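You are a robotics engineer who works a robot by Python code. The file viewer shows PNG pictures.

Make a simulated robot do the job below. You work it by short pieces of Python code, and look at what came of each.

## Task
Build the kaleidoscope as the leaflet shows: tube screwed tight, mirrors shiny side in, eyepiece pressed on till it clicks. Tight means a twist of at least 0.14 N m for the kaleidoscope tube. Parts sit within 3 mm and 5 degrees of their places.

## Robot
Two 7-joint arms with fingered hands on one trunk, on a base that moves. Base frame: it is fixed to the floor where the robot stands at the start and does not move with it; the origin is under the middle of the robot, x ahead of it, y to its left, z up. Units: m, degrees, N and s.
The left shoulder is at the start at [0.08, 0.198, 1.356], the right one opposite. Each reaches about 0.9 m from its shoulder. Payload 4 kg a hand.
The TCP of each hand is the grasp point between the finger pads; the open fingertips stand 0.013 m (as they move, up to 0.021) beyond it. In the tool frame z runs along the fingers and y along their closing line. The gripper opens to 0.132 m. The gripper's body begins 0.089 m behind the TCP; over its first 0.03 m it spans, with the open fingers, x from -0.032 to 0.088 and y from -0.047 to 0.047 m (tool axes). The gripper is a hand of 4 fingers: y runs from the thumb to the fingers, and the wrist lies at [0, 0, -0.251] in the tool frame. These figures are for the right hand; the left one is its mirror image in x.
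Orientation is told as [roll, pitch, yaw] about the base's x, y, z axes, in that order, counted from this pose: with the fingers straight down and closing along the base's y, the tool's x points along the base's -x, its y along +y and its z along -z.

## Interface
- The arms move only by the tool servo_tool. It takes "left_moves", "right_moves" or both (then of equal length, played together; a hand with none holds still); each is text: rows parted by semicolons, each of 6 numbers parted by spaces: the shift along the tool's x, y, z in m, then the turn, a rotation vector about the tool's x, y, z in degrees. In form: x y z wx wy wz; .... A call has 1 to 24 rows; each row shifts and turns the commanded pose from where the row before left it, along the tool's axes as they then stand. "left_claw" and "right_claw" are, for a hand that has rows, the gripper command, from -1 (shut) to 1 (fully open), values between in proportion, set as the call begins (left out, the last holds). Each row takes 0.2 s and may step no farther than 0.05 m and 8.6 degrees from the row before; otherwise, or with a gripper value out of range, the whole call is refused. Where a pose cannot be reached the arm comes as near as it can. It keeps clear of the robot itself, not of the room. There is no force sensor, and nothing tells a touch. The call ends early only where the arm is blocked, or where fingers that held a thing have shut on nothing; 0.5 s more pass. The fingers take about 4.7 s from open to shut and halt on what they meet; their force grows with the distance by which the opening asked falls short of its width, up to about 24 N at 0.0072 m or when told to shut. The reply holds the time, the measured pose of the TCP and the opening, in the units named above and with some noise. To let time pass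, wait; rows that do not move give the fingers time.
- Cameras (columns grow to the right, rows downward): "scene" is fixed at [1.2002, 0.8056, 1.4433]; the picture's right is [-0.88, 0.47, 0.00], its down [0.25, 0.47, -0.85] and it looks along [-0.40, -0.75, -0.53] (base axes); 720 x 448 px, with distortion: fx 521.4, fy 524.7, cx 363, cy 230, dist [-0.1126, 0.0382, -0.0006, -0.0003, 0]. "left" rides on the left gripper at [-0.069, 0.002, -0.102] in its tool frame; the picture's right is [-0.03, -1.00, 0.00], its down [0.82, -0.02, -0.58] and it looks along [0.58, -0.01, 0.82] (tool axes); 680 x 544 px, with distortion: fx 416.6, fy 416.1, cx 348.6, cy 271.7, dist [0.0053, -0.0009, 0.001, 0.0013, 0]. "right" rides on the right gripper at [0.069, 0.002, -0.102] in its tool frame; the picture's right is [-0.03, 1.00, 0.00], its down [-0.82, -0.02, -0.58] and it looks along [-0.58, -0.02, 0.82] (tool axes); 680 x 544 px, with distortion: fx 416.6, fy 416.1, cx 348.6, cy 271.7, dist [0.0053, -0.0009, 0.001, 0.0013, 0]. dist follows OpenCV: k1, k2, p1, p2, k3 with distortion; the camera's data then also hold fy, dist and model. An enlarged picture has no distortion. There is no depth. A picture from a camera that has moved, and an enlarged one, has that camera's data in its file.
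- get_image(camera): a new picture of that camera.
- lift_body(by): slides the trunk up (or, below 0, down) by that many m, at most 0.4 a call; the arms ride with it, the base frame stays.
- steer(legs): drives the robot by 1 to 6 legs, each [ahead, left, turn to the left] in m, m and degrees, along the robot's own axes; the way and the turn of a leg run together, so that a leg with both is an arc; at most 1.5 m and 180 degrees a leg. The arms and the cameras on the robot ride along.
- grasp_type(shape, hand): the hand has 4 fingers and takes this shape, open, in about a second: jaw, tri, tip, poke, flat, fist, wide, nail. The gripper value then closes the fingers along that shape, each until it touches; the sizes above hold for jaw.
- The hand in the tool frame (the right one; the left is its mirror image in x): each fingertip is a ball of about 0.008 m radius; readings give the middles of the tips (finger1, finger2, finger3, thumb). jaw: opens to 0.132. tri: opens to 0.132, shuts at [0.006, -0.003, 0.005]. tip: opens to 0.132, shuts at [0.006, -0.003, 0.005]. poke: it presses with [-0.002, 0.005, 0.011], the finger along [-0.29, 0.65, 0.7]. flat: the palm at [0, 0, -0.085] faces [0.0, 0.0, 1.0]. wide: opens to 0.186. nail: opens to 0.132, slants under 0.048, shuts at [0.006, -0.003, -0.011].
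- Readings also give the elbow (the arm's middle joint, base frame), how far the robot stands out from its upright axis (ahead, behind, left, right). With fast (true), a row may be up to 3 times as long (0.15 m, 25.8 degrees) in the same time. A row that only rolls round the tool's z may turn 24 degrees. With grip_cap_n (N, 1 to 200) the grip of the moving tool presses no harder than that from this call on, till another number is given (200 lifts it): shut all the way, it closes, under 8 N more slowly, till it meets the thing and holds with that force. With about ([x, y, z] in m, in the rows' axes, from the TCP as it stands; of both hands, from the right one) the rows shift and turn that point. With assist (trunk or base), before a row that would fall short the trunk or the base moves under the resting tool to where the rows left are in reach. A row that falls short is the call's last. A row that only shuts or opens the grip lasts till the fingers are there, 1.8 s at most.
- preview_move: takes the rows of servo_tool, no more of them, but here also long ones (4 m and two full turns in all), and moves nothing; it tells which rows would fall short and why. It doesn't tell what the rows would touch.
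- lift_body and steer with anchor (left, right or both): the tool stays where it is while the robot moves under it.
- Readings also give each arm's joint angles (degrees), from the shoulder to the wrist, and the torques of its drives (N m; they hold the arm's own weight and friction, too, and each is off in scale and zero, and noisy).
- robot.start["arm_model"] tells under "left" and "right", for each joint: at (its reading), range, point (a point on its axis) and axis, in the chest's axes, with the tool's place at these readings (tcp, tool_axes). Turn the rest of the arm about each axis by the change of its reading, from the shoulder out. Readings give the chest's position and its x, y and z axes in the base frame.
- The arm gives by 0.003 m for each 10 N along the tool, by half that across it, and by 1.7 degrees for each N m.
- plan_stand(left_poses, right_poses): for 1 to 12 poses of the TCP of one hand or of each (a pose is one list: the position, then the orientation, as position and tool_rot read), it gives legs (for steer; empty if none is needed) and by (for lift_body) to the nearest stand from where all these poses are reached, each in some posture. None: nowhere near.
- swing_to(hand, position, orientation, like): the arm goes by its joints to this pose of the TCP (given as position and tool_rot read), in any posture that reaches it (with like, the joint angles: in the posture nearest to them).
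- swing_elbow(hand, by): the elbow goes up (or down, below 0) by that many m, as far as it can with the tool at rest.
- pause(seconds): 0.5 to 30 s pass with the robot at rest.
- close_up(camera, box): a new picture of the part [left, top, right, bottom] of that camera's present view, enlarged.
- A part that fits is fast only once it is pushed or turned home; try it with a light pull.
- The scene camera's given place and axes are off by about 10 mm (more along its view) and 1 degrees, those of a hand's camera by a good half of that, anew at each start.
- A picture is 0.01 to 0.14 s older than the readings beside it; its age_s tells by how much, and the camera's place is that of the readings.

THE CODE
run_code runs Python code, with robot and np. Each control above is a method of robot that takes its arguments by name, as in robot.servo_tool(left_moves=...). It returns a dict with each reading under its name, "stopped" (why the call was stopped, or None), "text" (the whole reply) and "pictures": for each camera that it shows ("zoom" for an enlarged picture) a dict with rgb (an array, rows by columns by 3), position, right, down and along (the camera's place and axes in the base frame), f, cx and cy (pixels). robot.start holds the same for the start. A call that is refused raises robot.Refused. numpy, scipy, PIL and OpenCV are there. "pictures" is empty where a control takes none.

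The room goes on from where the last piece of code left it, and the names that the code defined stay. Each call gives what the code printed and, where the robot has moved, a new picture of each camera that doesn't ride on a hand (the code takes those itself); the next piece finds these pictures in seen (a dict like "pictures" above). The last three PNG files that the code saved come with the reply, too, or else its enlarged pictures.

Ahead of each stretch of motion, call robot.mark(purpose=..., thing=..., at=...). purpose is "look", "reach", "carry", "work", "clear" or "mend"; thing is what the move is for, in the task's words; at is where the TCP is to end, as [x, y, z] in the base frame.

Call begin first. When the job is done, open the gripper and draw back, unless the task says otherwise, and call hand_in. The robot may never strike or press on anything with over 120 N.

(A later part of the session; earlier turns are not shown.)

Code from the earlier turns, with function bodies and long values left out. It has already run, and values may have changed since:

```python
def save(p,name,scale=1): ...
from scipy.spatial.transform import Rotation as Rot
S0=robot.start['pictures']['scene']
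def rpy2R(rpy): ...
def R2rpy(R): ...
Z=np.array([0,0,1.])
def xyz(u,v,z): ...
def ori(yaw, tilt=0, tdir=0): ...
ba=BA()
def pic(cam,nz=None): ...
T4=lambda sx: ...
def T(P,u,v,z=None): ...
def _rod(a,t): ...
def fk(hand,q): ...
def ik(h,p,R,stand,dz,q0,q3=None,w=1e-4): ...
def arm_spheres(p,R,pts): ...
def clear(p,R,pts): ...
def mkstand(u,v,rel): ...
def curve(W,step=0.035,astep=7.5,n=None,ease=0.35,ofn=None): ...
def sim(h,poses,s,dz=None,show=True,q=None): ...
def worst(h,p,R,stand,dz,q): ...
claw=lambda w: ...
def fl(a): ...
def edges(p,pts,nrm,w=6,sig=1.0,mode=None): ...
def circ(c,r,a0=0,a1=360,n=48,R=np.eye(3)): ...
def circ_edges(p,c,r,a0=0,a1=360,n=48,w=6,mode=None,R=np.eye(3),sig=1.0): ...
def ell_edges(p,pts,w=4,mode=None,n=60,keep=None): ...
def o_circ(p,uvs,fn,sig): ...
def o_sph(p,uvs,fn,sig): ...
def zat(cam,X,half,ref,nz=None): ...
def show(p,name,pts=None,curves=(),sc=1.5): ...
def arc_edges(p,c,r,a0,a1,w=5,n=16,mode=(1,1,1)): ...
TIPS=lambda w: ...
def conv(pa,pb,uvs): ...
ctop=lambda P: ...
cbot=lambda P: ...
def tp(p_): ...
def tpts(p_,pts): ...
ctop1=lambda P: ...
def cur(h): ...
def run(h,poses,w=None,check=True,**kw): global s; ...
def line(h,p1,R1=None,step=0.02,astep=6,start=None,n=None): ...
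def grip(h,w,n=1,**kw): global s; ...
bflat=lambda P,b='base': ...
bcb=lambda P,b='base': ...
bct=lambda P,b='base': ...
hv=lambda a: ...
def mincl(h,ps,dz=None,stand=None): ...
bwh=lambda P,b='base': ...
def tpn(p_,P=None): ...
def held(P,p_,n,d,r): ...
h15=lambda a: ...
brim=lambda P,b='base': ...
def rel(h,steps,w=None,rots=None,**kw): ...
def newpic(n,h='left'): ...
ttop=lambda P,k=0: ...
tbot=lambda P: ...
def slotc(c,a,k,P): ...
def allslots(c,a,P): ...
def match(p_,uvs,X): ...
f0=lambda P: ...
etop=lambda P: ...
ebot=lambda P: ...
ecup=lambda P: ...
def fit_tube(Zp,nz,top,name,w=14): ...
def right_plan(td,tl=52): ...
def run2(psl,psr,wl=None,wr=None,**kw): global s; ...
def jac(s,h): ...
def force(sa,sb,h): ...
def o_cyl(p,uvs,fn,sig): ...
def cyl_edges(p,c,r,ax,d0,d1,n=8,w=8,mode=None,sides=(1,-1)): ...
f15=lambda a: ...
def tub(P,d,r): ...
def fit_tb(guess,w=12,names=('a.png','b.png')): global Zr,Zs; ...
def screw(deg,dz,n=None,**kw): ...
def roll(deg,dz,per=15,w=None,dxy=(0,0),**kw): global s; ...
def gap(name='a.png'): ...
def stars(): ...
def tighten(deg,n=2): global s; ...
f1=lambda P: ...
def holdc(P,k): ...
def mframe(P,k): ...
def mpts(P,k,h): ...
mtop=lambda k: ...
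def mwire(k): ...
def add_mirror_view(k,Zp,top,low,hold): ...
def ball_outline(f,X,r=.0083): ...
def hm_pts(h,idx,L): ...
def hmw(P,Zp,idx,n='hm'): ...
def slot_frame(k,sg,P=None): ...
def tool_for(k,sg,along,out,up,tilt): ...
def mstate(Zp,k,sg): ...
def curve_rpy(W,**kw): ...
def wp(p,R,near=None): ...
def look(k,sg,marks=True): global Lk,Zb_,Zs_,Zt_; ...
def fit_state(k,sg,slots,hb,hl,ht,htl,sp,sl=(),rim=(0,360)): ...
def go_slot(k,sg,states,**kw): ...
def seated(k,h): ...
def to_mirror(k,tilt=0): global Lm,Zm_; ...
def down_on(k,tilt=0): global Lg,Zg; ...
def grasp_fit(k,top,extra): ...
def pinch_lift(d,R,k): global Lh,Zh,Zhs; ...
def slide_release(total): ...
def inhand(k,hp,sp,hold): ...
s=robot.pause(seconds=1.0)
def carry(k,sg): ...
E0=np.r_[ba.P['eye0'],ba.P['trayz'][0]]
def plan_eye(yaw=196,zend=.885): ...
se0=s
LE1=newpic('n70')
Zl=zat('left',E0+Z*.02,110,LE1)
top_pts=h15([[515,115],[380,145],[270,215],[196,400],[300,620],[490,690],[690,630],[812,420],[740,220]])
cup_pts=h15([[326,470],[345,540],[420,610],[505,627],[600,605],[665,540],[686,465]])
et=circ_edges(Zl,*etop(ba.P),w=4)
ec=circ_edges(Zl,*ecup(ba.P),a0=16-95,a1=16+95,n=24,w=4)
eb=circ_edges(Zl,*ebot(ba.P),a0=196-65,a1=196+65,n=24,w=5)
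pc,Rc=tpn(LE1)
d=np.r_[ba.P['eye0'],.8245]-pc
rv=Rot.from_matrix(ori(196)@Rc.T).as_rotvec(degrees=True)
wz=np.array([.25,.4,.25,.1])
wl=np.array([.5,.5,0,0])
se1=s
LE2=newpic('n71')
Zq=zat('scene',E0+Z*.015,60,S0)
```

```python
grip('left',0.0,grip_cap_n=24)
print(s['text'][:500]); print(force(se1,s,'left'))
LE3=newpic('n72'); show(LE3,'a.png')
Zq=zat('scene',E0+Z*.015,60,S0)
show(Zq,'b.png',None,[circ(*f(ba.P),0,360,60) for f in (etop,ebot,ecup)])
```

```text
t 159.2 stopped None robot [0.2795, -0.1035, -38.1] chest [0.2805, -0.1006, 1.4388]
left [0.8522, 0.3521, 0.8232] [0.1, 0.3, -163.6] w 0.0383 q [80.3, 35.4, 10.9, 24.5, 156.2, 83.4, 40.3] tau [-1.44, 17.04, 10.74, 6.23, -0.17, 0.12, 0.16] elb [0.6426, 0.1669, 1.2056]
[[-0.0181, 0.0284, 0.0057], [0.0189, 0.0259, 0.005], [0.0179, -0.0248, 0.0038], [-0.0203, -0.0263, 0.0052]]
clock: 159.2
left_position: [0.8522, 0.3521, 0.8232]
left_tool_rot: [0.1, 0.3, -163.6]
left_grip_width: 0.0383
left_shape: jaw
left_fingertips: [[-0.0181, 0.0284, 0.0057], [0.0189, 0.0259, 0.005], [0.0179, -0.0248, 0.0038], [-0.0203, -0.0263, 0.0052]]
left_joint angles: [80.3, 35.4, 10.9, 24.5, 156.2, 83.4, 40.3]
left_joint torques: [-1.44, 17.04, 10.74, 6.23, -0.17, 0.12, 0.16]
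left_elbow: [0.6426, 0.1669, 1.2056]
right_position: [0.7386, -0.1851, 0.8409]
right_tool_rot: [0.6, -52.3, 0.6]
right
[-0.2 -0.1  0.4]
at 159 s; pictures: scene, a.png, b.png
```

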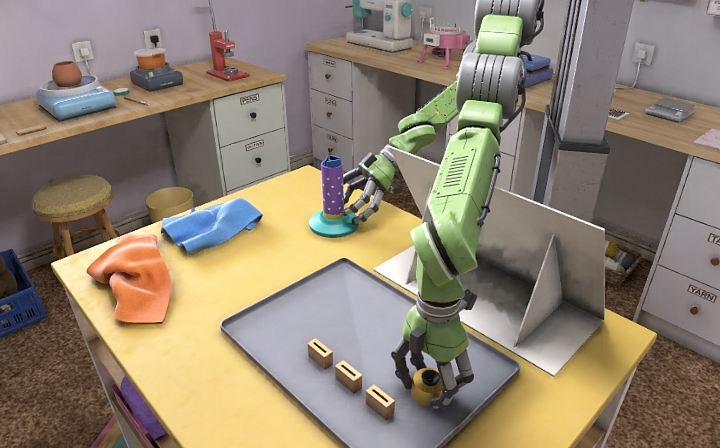

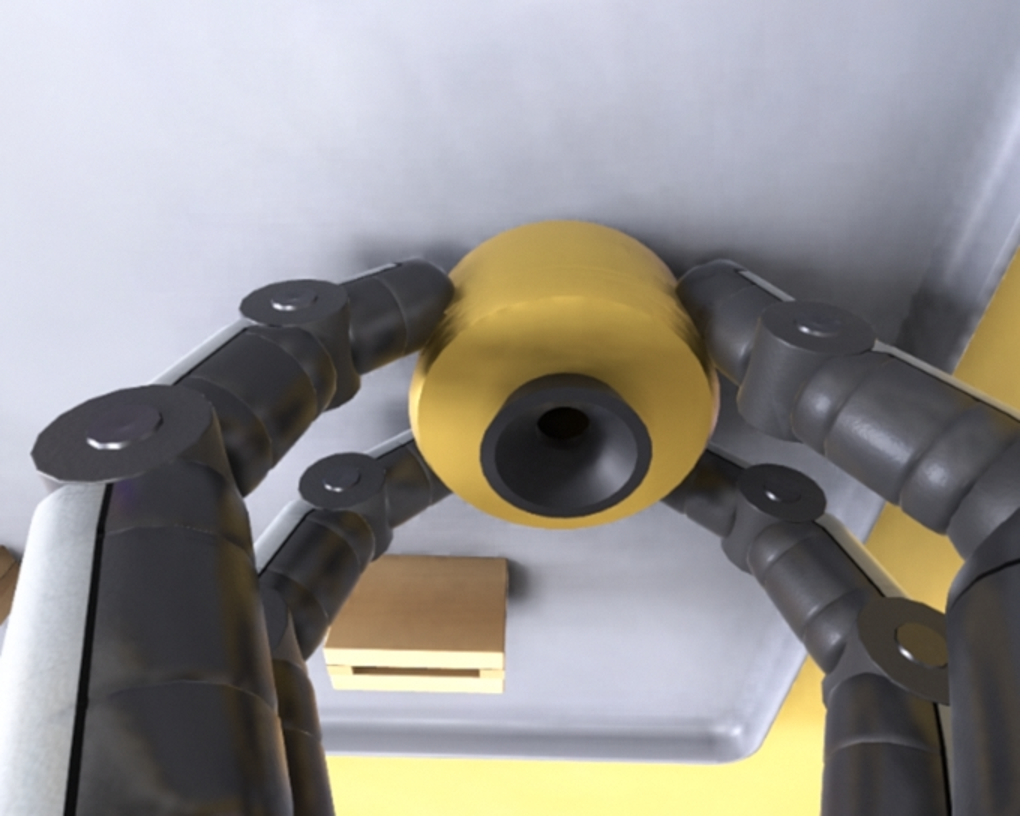

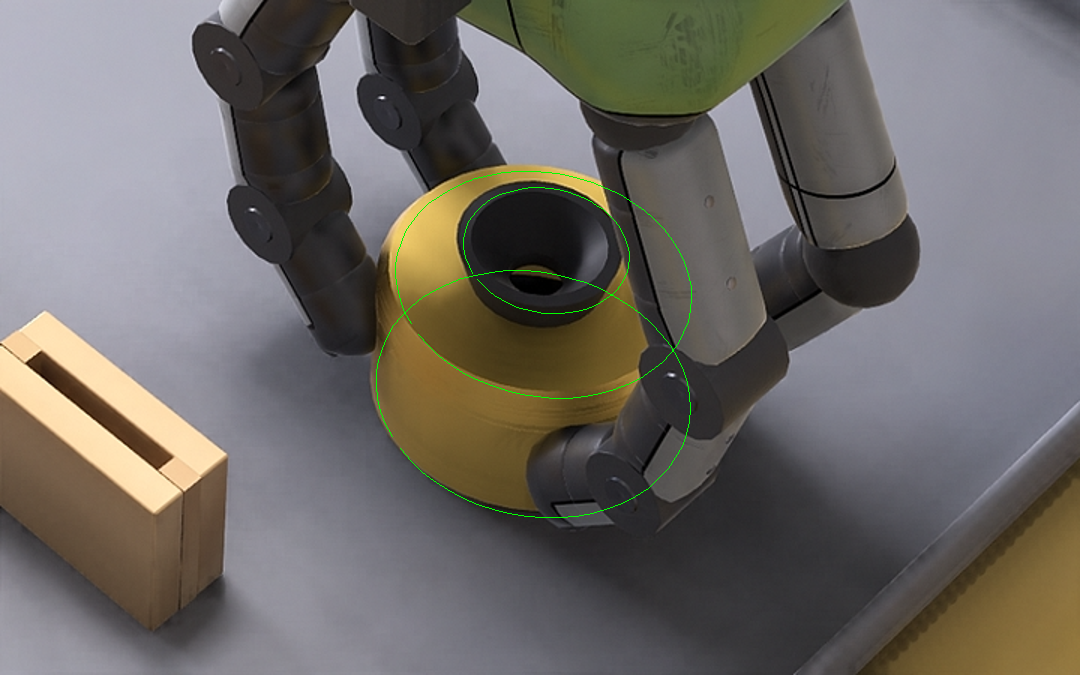

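```python
pl,Rl=cur('left'); T=ba.P['top']
W=[[*pl,196.4,0,0],[*(pl+[0,0,.06]),196,0,0],[*xyz(.914,.04,1.0),192,0,0],[*xyz(.872,-.16,1.07),180,0,0],[*xyz(.775,-.325,1.07),168,0,0],[T[0]+.003,T[1]+.003,1.04,161,0,0],[T[0],T[1],1.001,160,0,0]]
ps=curve(W,.042); ps[0]=(pl,Rl); print(len(ps)); c=mincl('left',ps)
assert c>0.012
robot.mark(purpose='carry',thing='eyepiece',at=fl([T[0],T[1],.97]))
run('left',ps); sl_free=s
LE4=newpic('n73'); show(LE4,'a.png',None,[circ(T,.0245,0,360,60)])
ZE4=zat('scene',T+Z*.02,36,S0); show(ZE4,'b.png',None,[circ(T,.0245,0,360,60)])
```

```text
21
[0.024 0.027 0.035 0.043 0.049 0.051 0.051 0.05  0.049 0.05  0.051 0.053
 0.055 0.058 0.066 0.078 0.091 0.106 0.109 0.107] [  6. -25.  63.  74. 122. 145.  44.]
t 163.8 stopped None robot [0.2796, -0.1035, -38.1] chest [0.2798, -0.1025, 1.4332]
left [0.7667, -0.1888, 1.0007] [0.2, -0.3, 159.7] w 0.0383 q [6.2, -30.2, 74.1, 64.3, 126.9, 139.1, 48.6] tau [-1.09, 7.11, 11.22, 6.98, -0.07, 0.07, 0.13] elb [0.5155, -0.0251, 1.1896]
at [ 0.7662 -0.1882  1.0007] err mm [-0.6 -1.9 -0.3] deg [-0.06  0.35 -0.23] leaflet clearance 0.140
at 164 s; pictures: scene, a.png, b.png
```

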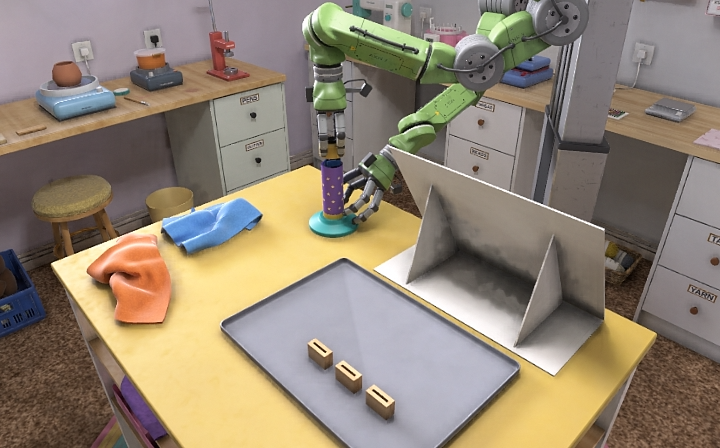

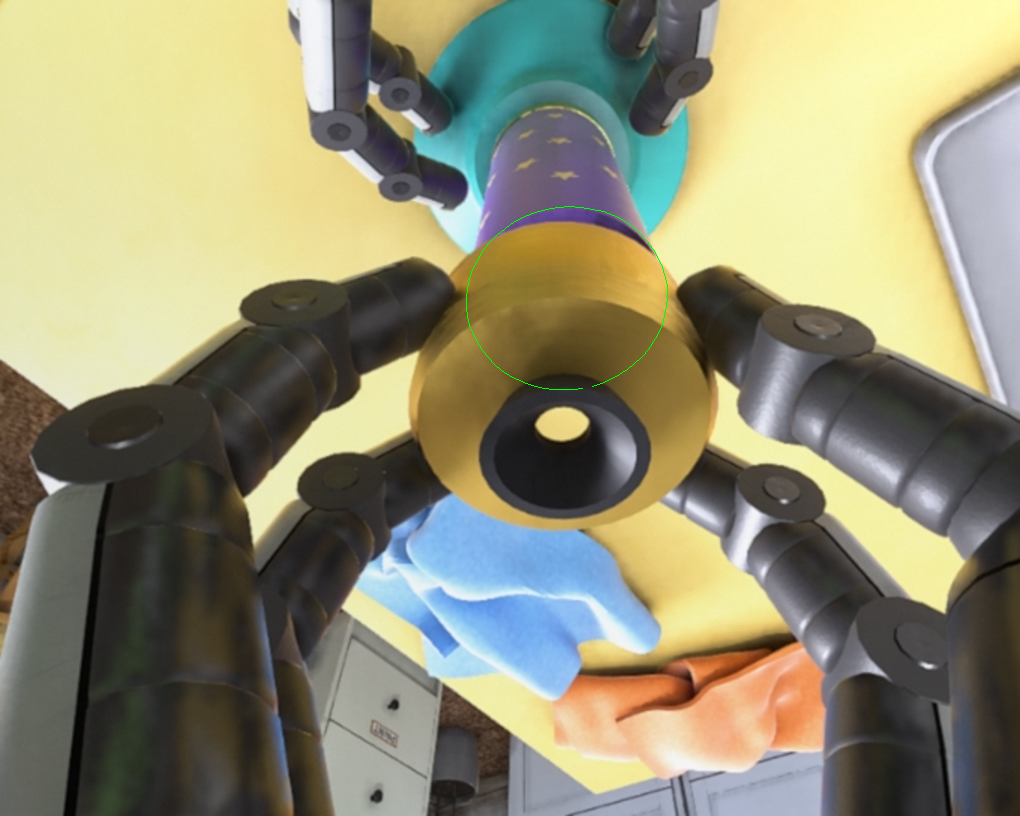

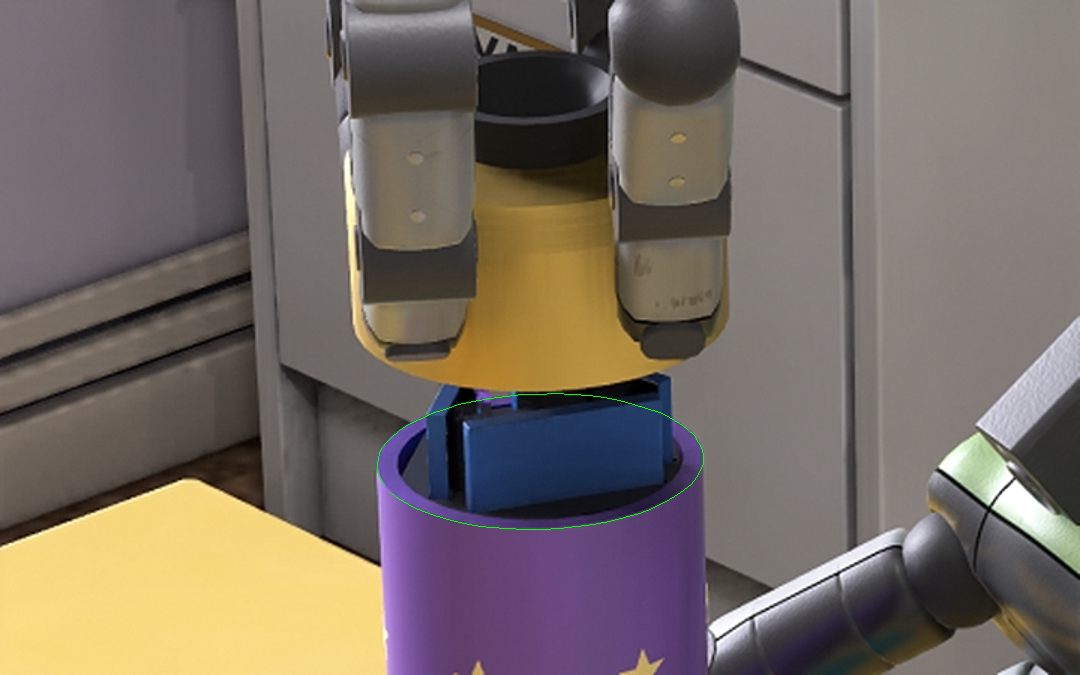

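```python
def eax(P,n): a=np.array([P[n][3],P[n][4],1.]); return a/np.linalg.norm(a)
def EW(n):
    return (lambda P:(P[n][:3]+eax(P,n)*P['eyed'][1],P['eyed'][0],eax(P,n)), lambda P:(P[n][:3],P['eyed'][2],eax(P,n)), lambda P:(P[n][:3]+eax(P,n)*P['eyed'][4],P['eyed'][3],eax(P,n)))
def Rax(a):
    x=np.cross([0,1,0],a); x/=np.linalg.norm(x); return np.c_[x,np.cross(a,x),a]
def cc(f,a0=0,a1=360,n=60): c,r,a=f(ba.P); return circ(c,r,a0,a1,n,Rax(a))
def ce(p,f,a0,a1,n,w=5,mode=None): c,r,a=f(ba.P); return circ_edges(p,c,r,a0,a1,n,w,mode,Rax(a))
ttop=lambda P:(P['top'],P['tubed'][0],Z)
ba.par('n73',np.zeros(6),[.0015]*3+[.003]*3)
ba.par('ew1',[T[0]-.0003,T[1]-.0015,.9815,0,0],[.01]*3+[.03]*2)
ft,fb,fc=EW('ew1')
ZL4=zat('left',T+Z*.0,190,LE4)
show(ZL4,'a.png',None,[cc(f) for f in (ft,fb,fc,ttop)]); show(ZE4,'b.png',None,[cc(f) for f in (ft,fb,fc,ttop)])
```

```text
at 164 s; pictures: a.png, b.png
```

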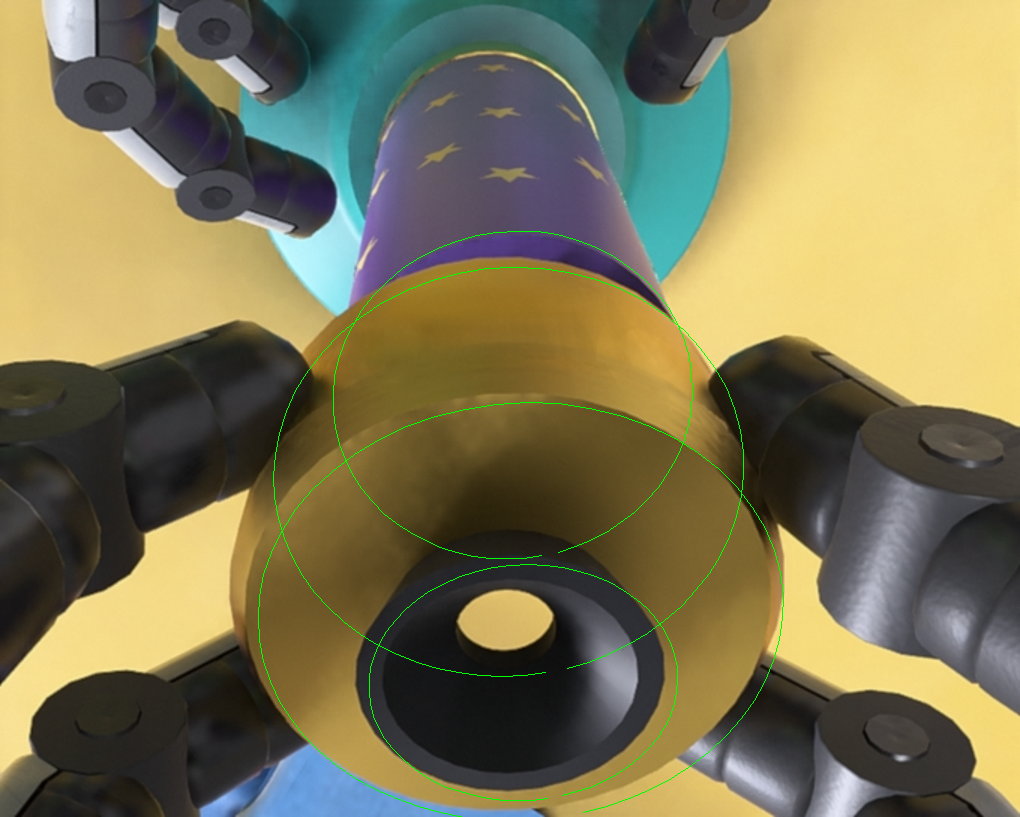

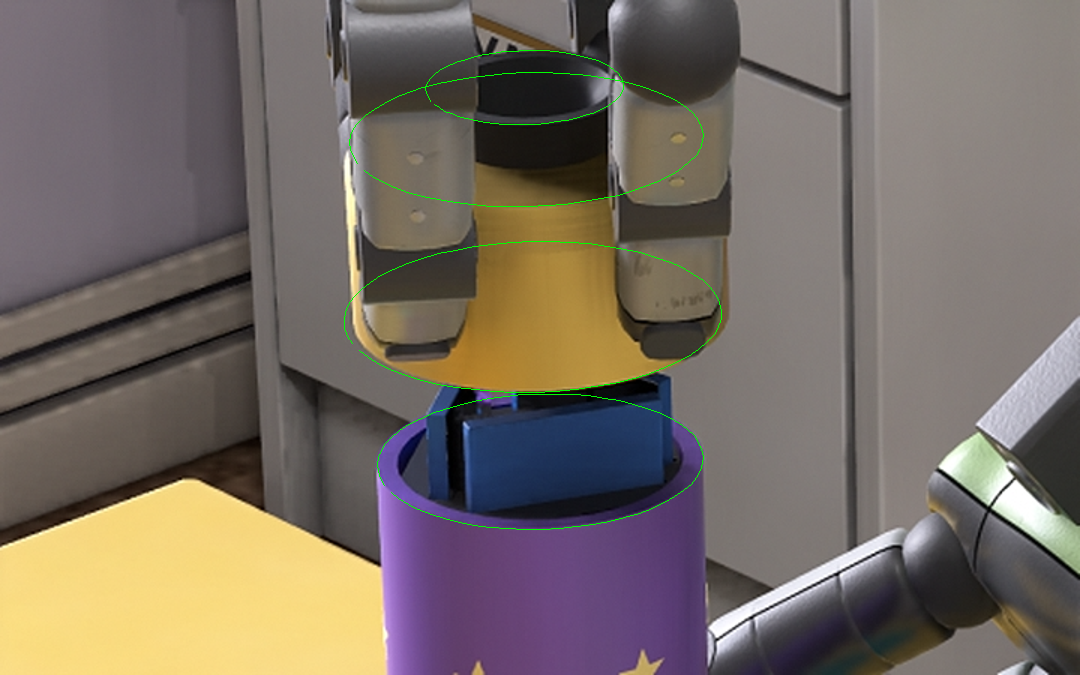

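```python
TAX=ba.P['top']-np.r_[ba.P['tb'][:2],.8301]; TAX/=np.linalg.norm(TAX); print(TAX)
tcyl=lambda P:(P['top'],P['tubed'][0],Z)
ba.obs['w1t']=o_circ(ZL4,h15([[520,393],[400,415],[300,487],[246,600],[770,590],[700,465]]),ft,2.)
ba.obs['w1c']=o_circ(ZL4,h15([[357,675],[390,748],[500,790],[620,750],[664,665]]),fc,2.)
ba.obs['w1b']=o_circ(ZL4,h15([[505,257],[400,278],[320,340],[620,283],[690,345]]),fb,2.)
ba.obs['w1sb']=o_circ(ZE4,h15([[354,325],[380,360],[530,391],[640,378],[729,315]]),fb,1.)
ba.solve(['ew1'],['w1t','w1c','w1b','w1sb'])
def fit_eye(n,nz,ZL,ZS,rim=True,yaw=160,toprange=None):
    ft,fb,fc=EW(n)
    for it in range(2):
        w=5 if it==0 else 3
        lt=np.r_[ce(ZL,ft,yaw-110,yaw+110,36,w)]; lc=ce(ZL,fc,yaw+85,yaw+275,24,w); lb=ce(ZL,fb,yaw-50,yaw+50,20,w)
        sb=np.r_[ce(ZS,fb,66-45,66+35,20,w),ce(ZS,fb,66-88,66-65,5,w),ce(ZS,fb,66+72,66+88,4,w)]
        ob={'lt':o_circ(ZL,lt,ft,1.),'lc':o_circ(ZL,lc,fc,.7),'lb':o_circ(ZL,lb,fb,.7),'sb':o_circ(ZS,sb,fb,.5)}
        tc=cyl_edges(ZL,T,.0245,Z,-.10,-.045 if rim else -.06,8,w); ob['tc']=o_cyl(ZL,tc,tcyl,.7); pts=[lt,lc,lb,tc]
        if rim: tr=ce(ZL,ttop,yaw-35,yaw+40,12,w); ob['tr']=o_circ(ZL,tr,ttop,.7); pts.append(tr)
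        for k,v in ob.items(): ba.obs[n+k]=v
        ba.solve([n,nz],[n+k for k in ob])
    print('eye-top mm',((ba.P[n][:3]-T)*1e3).round(2),'tilt deg',np.degrees(ba.P[n][3:]).round(2),'sd',(ba.sd[n]*1e3).round(2),'nz',(ba.P[nz]*1e3).round(2))
    show(ZL,'a.png',np.concatenate(pts),[cc(f) for f in (ft,fb,fc,ttop)]); show(ZS,'b.png',sb,[cc(f) for f in (ft,fb,fc,ttop)])
fit_eye('ew1','n73',ZL4,ZE4)
pc,Rc=tpn(LE4); print(pc,R2rpy(Rc),'in hand',Rc.T@(ba.P['ew1'][:3]-pc),Rc.T@eax(ba.P,'ew1'))
```

```text
[0.00811503 0.0028124  0.99996312]
{'w1t': 1.17, 'w1c': 0.58, 'w1b': 1.23, 'w1sb': 0.9}
{'ew1lt': 0.54, 'ew1lc': 0.21, 'ew1lb': 0.48, 'ew1sb': 0.31, 'ew1tc': 2.0, 'ew1tr': 1.08}
{'ew1lt': 0.26, 'ew1lc': 0.19, 'ew1lb': 0.49, 'ew1sb': 0.3, 'ew1tc': 1.49, 'ew1tr': 0.94}
eye-top mm [-2.01 -2.26 22.28] tilt deg [ 0.3  -0.22] sd [0.07 0.11 0.08 2.43 2.73] nz [-0.25 -0.53 -0.19 -0.99  1.66  1.1 ]
[ 0.76577152 -0.1880781   1.00063629] [ 6.01047004e-02 -2.58381750e-01  1.59772647e+02] in hand [-0.00069069  0.00075349  0.01971023] [ 0.00166319  0.00285615 -0.99999454]
at 164 s; pictures: a.png, b.png
```

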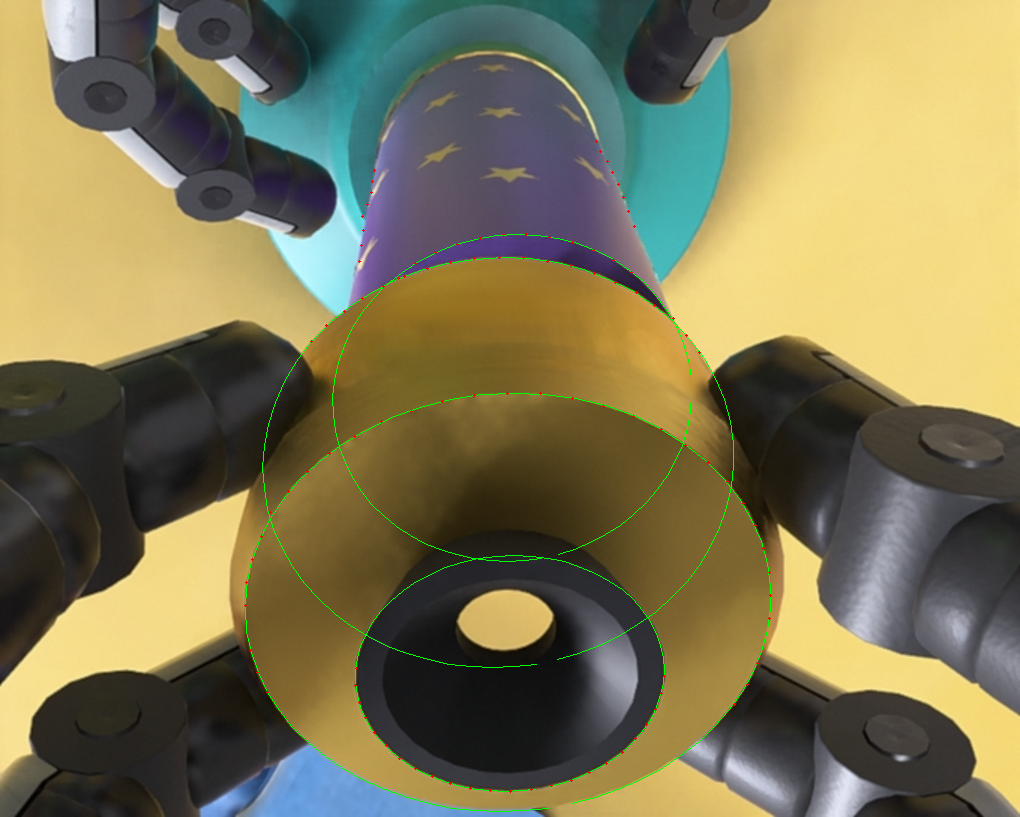

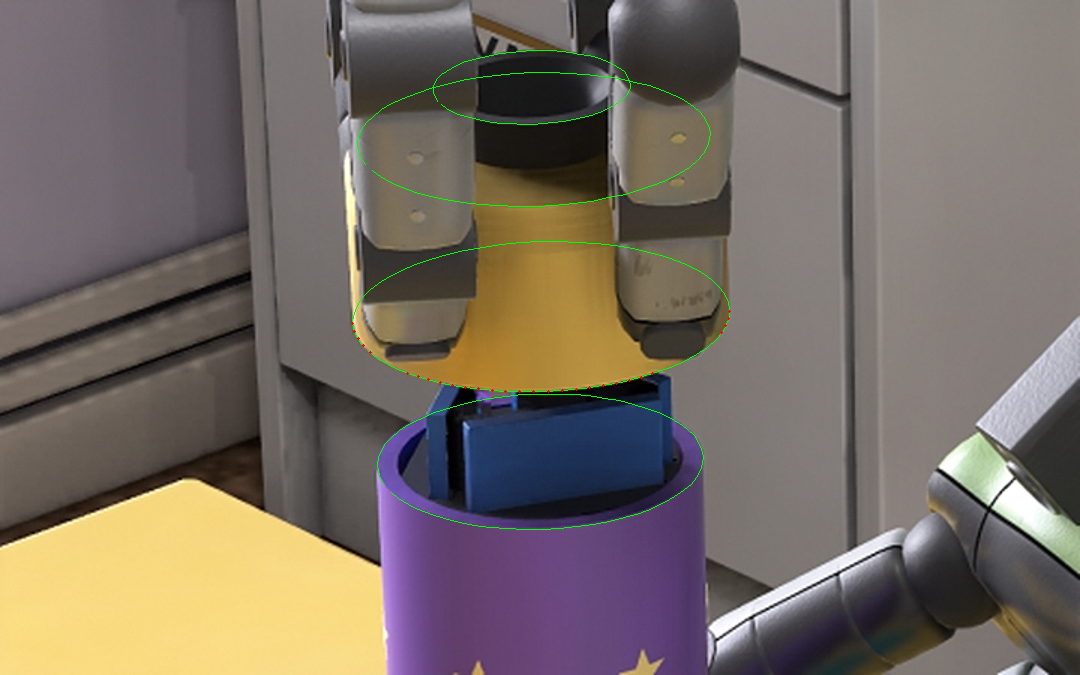

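```python
d=T+Z*.0028-ba.P['ew1'][:3]
rel('left',[np.r_[d[:2],d[2]*.3],[0,0,d[2]*.45],[0,0,d[2]*.25]])
print(force(sl_free,s,'left'))
tcyl=lambda P:(P['top'],P['tubed'][0],(Z+TAX)/np.linalg.norm(Z+TAX))
EH=(Rc.T@(ba.P['ew1'][:3]-pc),Rc.T@eax(ba.P,'ew1'))
def meas_eye(n,nz,rim=False):
    L=newpic(nz); ba.par(nz,np.zeros(6),[.0015]*3+[.003]*3)
    p,R=tpn(L); a=R@EH[1]
    ba.par(n,np.r_[p+R@EH[0],a[:2]/a[2]],[.01]*3+[.03]*2)
    ZL=zat('left',T,200,L); ZS=zat('scene',T+Z*.008,36,S0)
    fit_eye(n,nz,ZL,ZS,rim=rim)
    p,R=tpn(L); print('in hand mm',(R.T@(ba.P[n][:3]-p)*1e3).round(2),(R.T@eax(ba.P,n)).round(4))
    return L,ZL,ZS
LE5,ZL5,ZS5=meas_eye('ew2','n74')
```

```text
t 164.9 stopped None robot [0.2795, -0.1035, -38.1] chest [0.2798, -0.1024, 1.4332]
left [0.7686, -0.1849, 0.9819] [0.2, -0.3, 159.7] w 0.0383 q [6.7, -28.7, 69.9, 65.0, 129.6, 135.4, 50.8] tau [-1.27, 7.65, 11.14, 7.26, -0.12, 0.06, 0.18] elb [0.5131, -0.028, 1.1782]
at [ 0.7688 -0.1859  0.9814] err mm [ 0.6 -0.   0.1] deg [ 0.04 -0.05 -0.04] leaflet clearance 0.131
[ 0.2 -0.1  0.3]
{'ew2lt': 0.74, 'ew2lc': 0.2, 'ew2lb': 0.22, 'ew2sb': 0.2, 'ew2tc': 2.55}
{'ew2lt': 0.38, 'ew2lc': 0.18, 'ew2lb': 0.22, 'ew2sb': 0.2, 'ew2tc': 1.03}
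eye-top mm [0.53 0.02 2.86] tilt deg [ 0.38 -0.08] sd [0.09 0.13 0.1  2.58 2.92] nz [ 0.01 -0.48 -0.17 -0.01  0.42  0.27]
in hand mm [-0.68  0.82 19.73] [ 1.8e-03  5.0e-04 -1.0e+00]
at 165 s; pictures: scene, a.png, b.png
```

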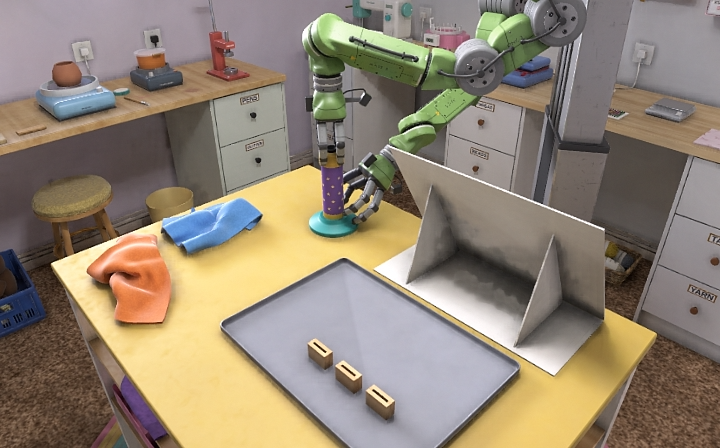

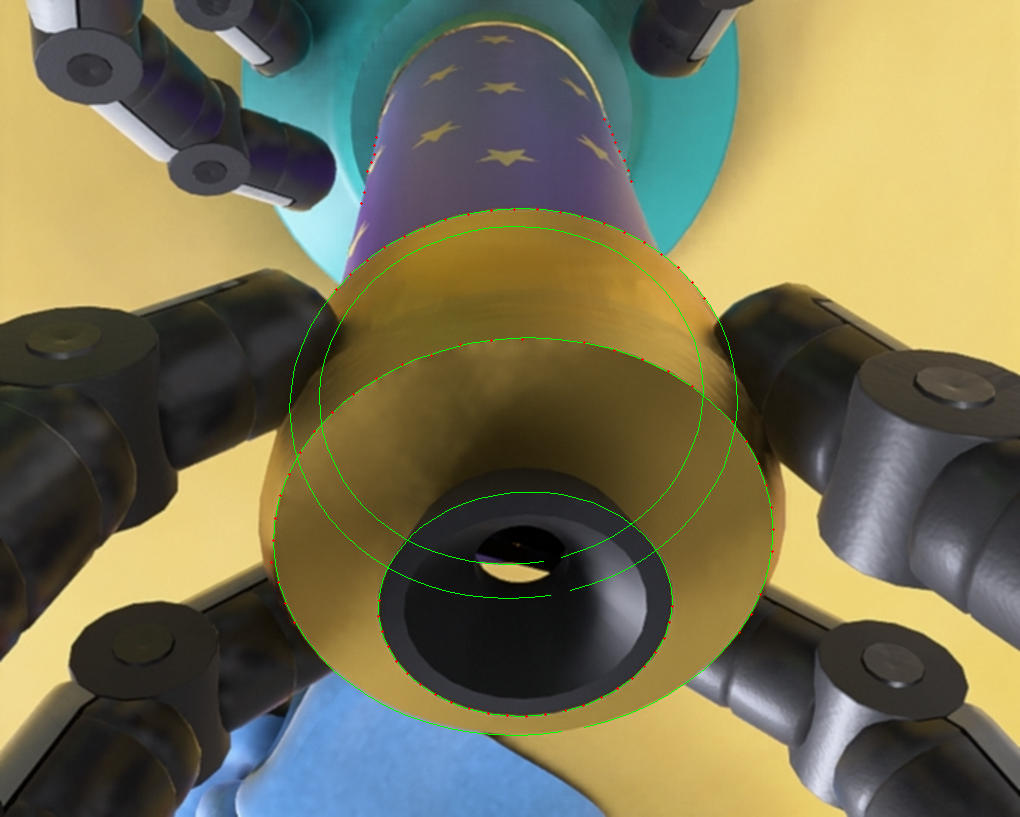

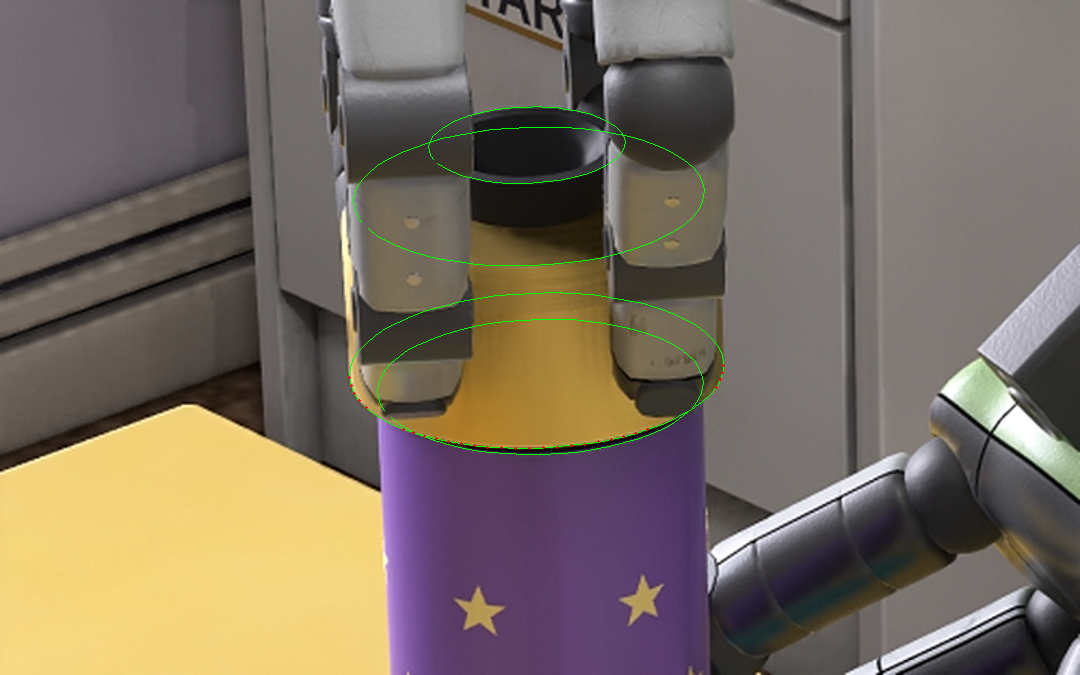

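```python
sl_free=s
robot.mark(purpose='work',thing='eyepiece',at=fl([T[0]+.001,T[1],.966]))
rel('left',[[-.0005,0,-.002],[0,0,-.0035],[0,0,-.0035]])
print(force(sl_free,s,'left'), s['left_fingertips'])
LE6,ZL6,ZS6=meas_eye('ew3','n75')
```

```text
t 166.8 stopped None robot [0.2795, -0.1035, -38.1] chest [0.2798, -0.1027, 1.4332]
left [0.7679, -0.185, 0.9726] [0.2, -0.2, 159.7] w 0.0379 q [6.7, -28.5, 68.0, 65.7, 130.9, 133.5, 52.1] tau [-1.28, 6.49, 10.6, 6.51, -0.27, 0.26, 0.16] elb [0.5108, -0.0228, 1.1718]
at [ 0.7685 -0.1855  0.9727] err mm [0.2 0.4 0.3] deg [-0.1   0.02  0.  ] leaflet clearance 0.127
[-1.5  1.5 -0.4] [[-0.0181, 0.0284, 0.0057], [0.0189, 0.0259, 0.005], [0.0179, -0.0248, 0.0038], [-0.0185, -0.0265, 0.0041]]
{'ew3lt': 0.58, 'ew3lc': 0.22, 'ew3lb': 0.42, 'ew3sb': 3.32, 'ew3tc': 1.26}
{'ew3lt': 0.3, 'ew3lc': 0.19, 'ew3lb': 0.26, 'ew3sb': 0.39, 'ew3tc': 0.92}
eye-top mm [-0.6   0.44 -6.62] tilt deg [0.21 0.36] sd [0.12 0.13 0.1  2.65 3.06] nz [-0.12 -1.69 -0.05 -0.82 -0.29 -0.19]
in hand mm [-0.63  0.81 19.79] [-0.0025 -0.0031 -1.    ]
at 167 s; pictures: scene, a.png, b.png
```

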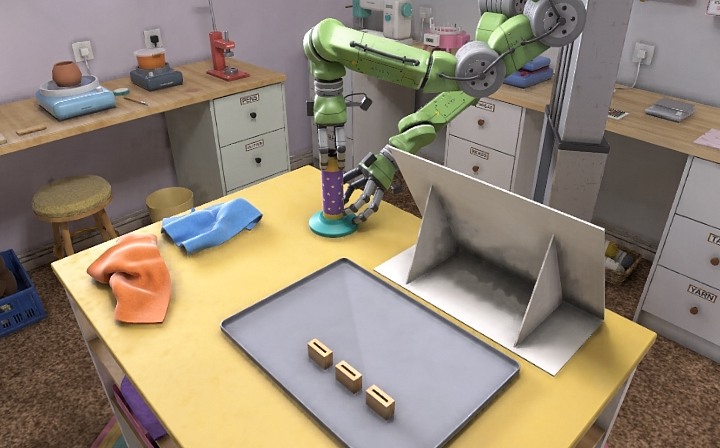

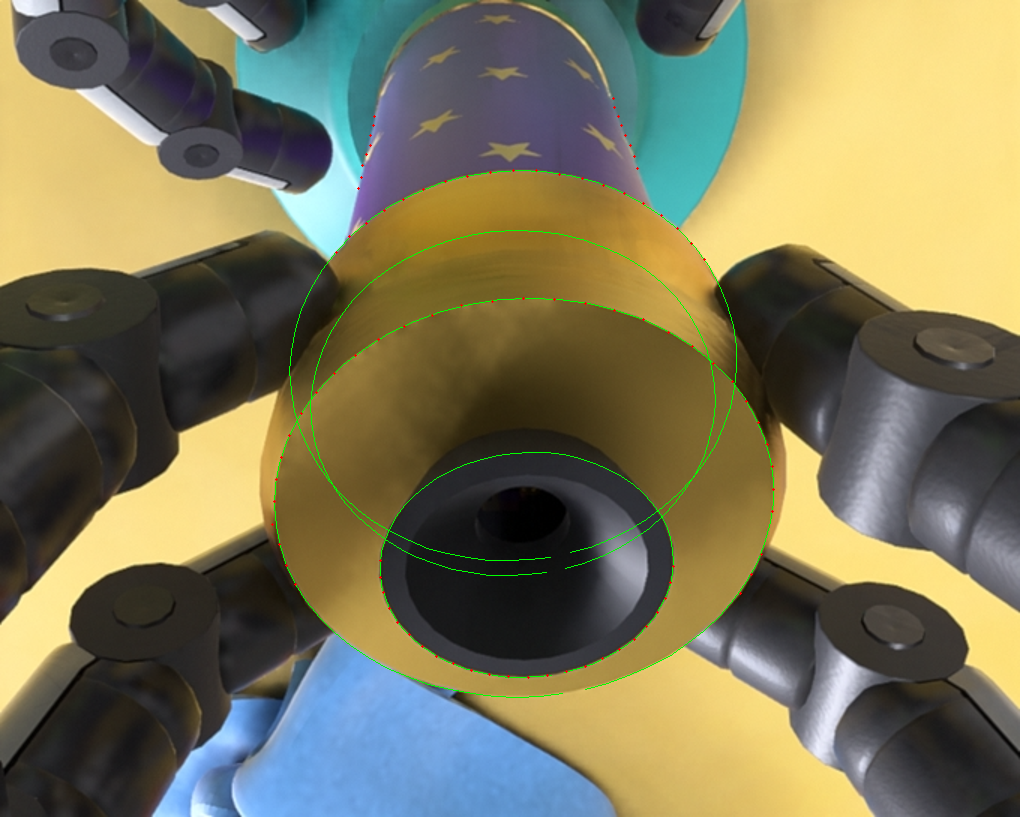

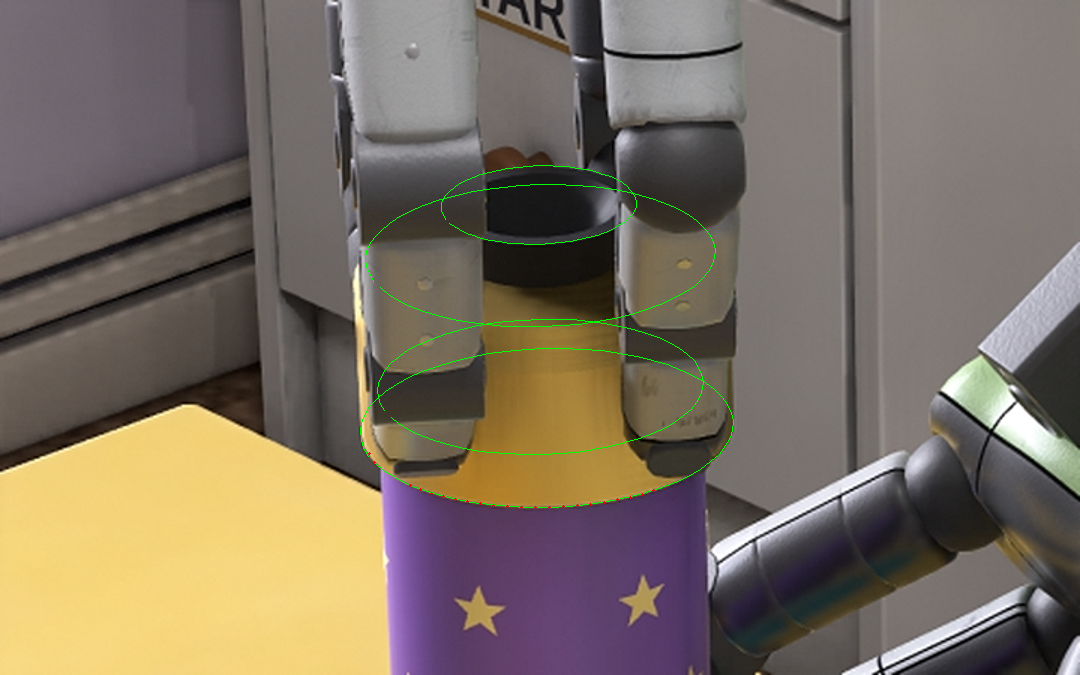

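```python
rel('left',[[.0003,-.0002,-.003],[0,0,-.003],[0,0,-.0025]])
print(force(sl_free,s,'left'), s['left_fingertips']); print(s['text'][-300:])
LE7,ZL7,ZS7=meas_eye('ew4','n76')
```

```text
t 167.9 stopped None robot [0.2796, -0.1035, -38.1] chest [0.2778, -0.1018, 1.4321]
left [0.7685, -0.186, 0.9695] [0.2, 0.1, 159.9] w 0.0382 q [6.7, -28.1, 67.1, 66.1, 131.5, 132.5, 52.8] tau [-1.15, 1.91, 5.55, 2.46, -0.34, 0.43, 0.11] elb [0.51, -0.0284, 1.1741]
at [ 0.7688 -0.1856  0.9691] err mm [0.  0.1 4.9] deg [-0.16 -0.43 -0.04] leaflet clearance 0.125
[ -2.5   2.4 -11.7] [[-0.0181, 0.0284, 0.0057], [0.0189, 0.0259, 0.005], [0.0179, -0.0248, 0.0038], [-0.0185, -0.0265, 0.0041]]
a turn about the tool's z of: [230.0, -140.0]
trunk travel left (down, up): [-0.84, 0.0]
robot x, y, heading: [0.2796, -0.1035, -38.1]
stands out: [0.497, 0.275, 0.307, 0.291]
chest position: [0.2778, -0.1018, 1.4321]
chest axes: [[0.7846, -0.62, 0.0001], [0.62, 0.7846, -0.0001], [0.0, 0.0001, 1.0]]
{'ew4lt': 0.3, 'ew4lc': 0.15, 'ew4lb': 0.27, 'ew4sb': 2.31, 'ew4tc': 1.65}
{'ew4lt': 0.32, 'ew4lc': 0.15, 'ew4lb': 0.23, 'ew4sb': 0.22, 'ew4tc': 0.54}
eye-top mm [ 0.01 -0.17 -8.81] tilt deg [-0.17  0.2 ] sd [0.08 0.12 0.1  2.57 2.93] nz [-0.52 -0.86 -0.61  0.13  0.    0.16]
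in hand mm [-0.61  0.83 19.28] [-7.0e-04  1.3e-03 -1.0e+00]
at 168 s; pictures: scene, a.png, b.png
```

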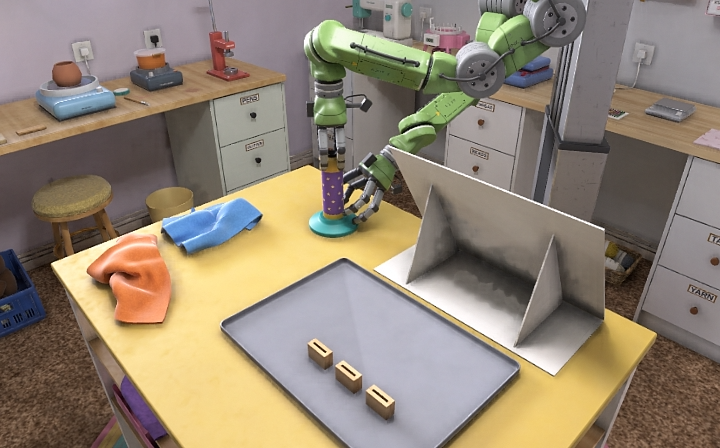

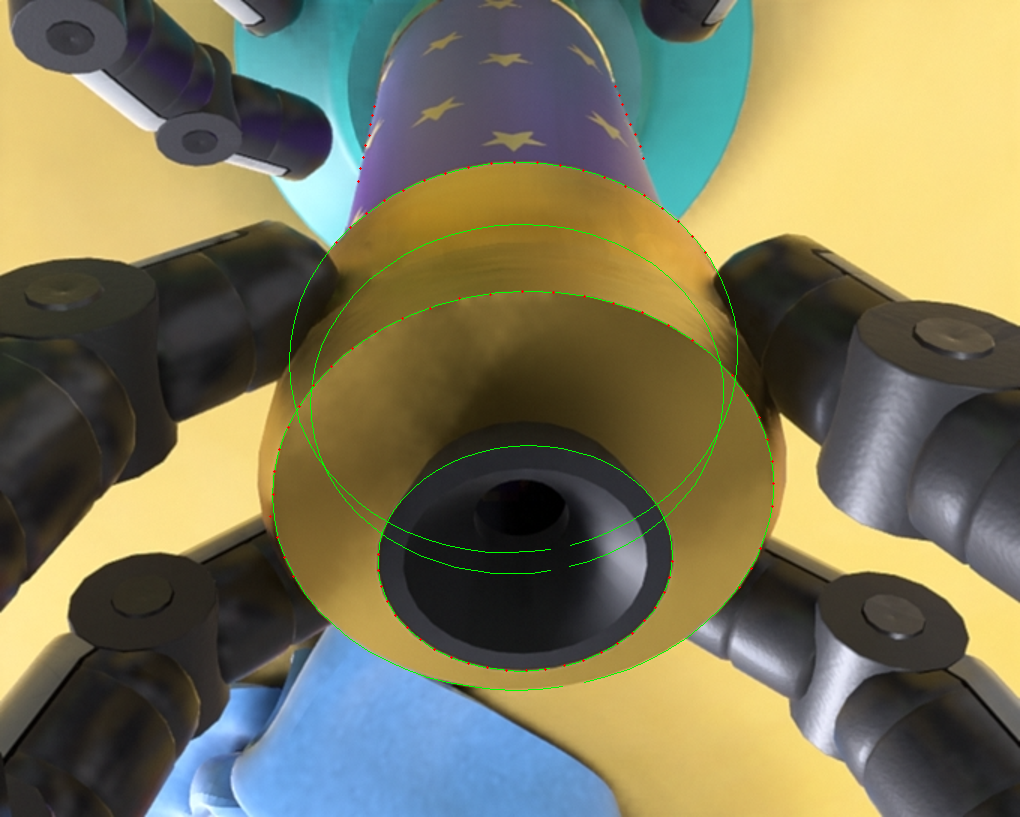

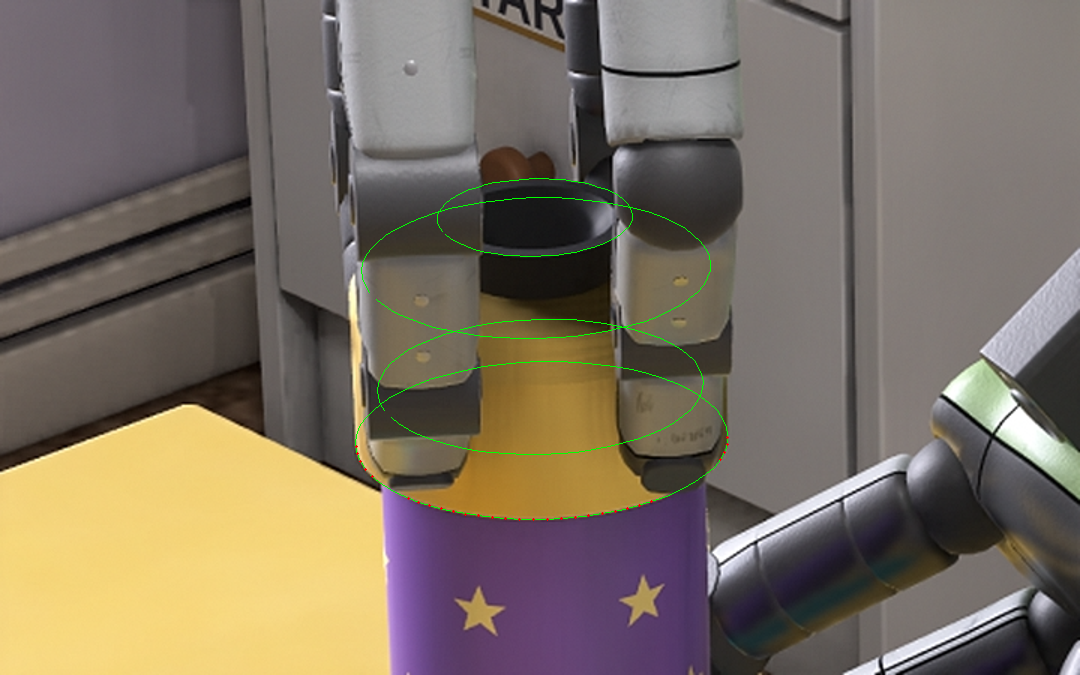

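```python
pv=robot.preview_move(left_moves='0 0 0 0 0 0'); print(pv['text'])
print(np.array(s['left_position'])+np.array(s['left_fingertips'])@rpy2R(s['left_tool_rot']).T)
print(s['text'])
Rq=pic('right'); save(Rq,'a.png')
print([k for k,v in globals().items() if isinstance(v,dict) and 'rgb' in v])
import glob,os; print(sorted(glob.glob('*.png'),key=os.path.getmtime))
```

```text
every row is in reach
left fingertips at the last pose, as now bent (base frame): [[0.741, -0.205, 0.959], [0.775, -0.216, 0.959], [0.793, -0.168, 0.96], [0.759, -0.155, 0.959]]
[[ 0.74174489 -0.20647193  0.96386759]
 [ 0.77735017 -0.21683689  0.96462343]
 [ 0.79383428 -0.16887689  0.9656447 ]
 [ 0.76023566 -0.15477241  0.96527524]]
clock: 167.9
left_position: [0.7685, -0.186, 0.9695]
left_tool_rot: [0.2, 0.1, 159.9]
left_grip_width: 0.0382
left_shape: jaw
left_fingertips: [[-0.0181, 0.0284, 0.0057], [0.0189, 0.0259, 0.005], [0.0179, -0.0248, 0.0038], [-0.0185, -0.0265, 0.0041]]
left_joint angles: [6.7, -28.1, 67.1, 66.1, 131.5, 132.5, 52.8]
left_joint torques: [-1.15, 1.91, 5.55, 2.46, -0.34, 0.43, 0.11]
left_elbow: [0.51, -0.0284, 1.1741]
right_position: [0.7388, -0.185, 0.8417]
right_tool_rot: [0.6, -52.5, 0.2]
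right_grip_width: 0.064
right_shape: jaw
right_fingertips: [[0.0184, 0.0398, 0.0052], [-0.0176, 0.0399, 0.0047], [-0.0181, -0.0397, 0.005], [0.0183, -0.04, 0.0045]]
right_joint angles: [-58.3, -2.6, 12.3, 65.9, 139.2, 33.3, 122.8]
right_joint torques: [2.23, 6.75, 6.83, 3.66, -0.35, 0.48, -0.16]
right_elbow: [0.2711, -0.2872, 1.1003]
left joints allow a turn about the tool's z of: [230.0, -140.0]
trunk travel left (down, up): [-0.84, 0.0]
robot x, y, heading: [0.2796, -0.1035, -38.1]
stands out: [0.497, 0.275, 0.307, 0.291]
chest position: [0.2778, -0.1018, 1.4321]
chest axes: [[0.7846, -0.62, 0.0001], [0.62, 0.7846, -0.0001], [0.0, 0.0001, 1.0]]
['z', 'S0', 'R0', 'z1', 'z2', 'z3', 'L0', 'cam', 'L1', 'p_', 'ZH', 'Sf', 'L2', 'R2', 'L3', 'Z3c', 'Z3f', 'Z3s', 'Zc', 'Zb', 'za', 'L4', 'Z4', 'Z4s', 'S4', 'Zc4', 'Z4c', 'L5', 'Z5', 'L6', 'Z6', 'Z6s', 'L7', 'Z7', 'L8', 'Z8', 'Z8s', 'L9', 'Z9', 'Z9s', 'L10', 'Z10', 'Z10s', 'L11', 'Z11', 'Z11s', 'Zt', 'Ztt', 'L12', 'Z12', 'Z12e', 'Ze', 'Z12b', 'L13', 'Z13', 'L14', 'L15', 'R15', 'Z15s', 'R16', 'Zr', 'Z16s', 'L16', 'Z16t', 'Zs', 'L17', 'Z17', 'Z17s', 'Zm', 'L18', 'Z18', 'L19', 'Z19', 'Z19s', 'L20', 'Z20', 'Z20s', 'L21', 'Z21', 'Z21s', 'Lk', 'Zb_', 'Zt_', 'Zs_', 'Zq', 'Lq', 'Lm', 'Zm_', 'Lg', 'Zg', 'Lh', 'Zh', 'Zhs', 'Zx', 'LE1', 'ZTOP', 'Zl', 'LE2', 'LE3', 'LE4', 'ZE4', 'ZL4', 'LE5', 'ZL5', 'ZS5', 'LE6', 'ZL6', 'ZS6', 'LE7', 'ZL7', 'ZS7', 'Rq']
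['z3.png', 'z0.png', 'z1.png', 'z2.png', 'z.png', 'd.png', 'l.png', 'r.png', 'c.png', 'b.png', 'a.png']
at 168 s; pictures: scene, a.png
```

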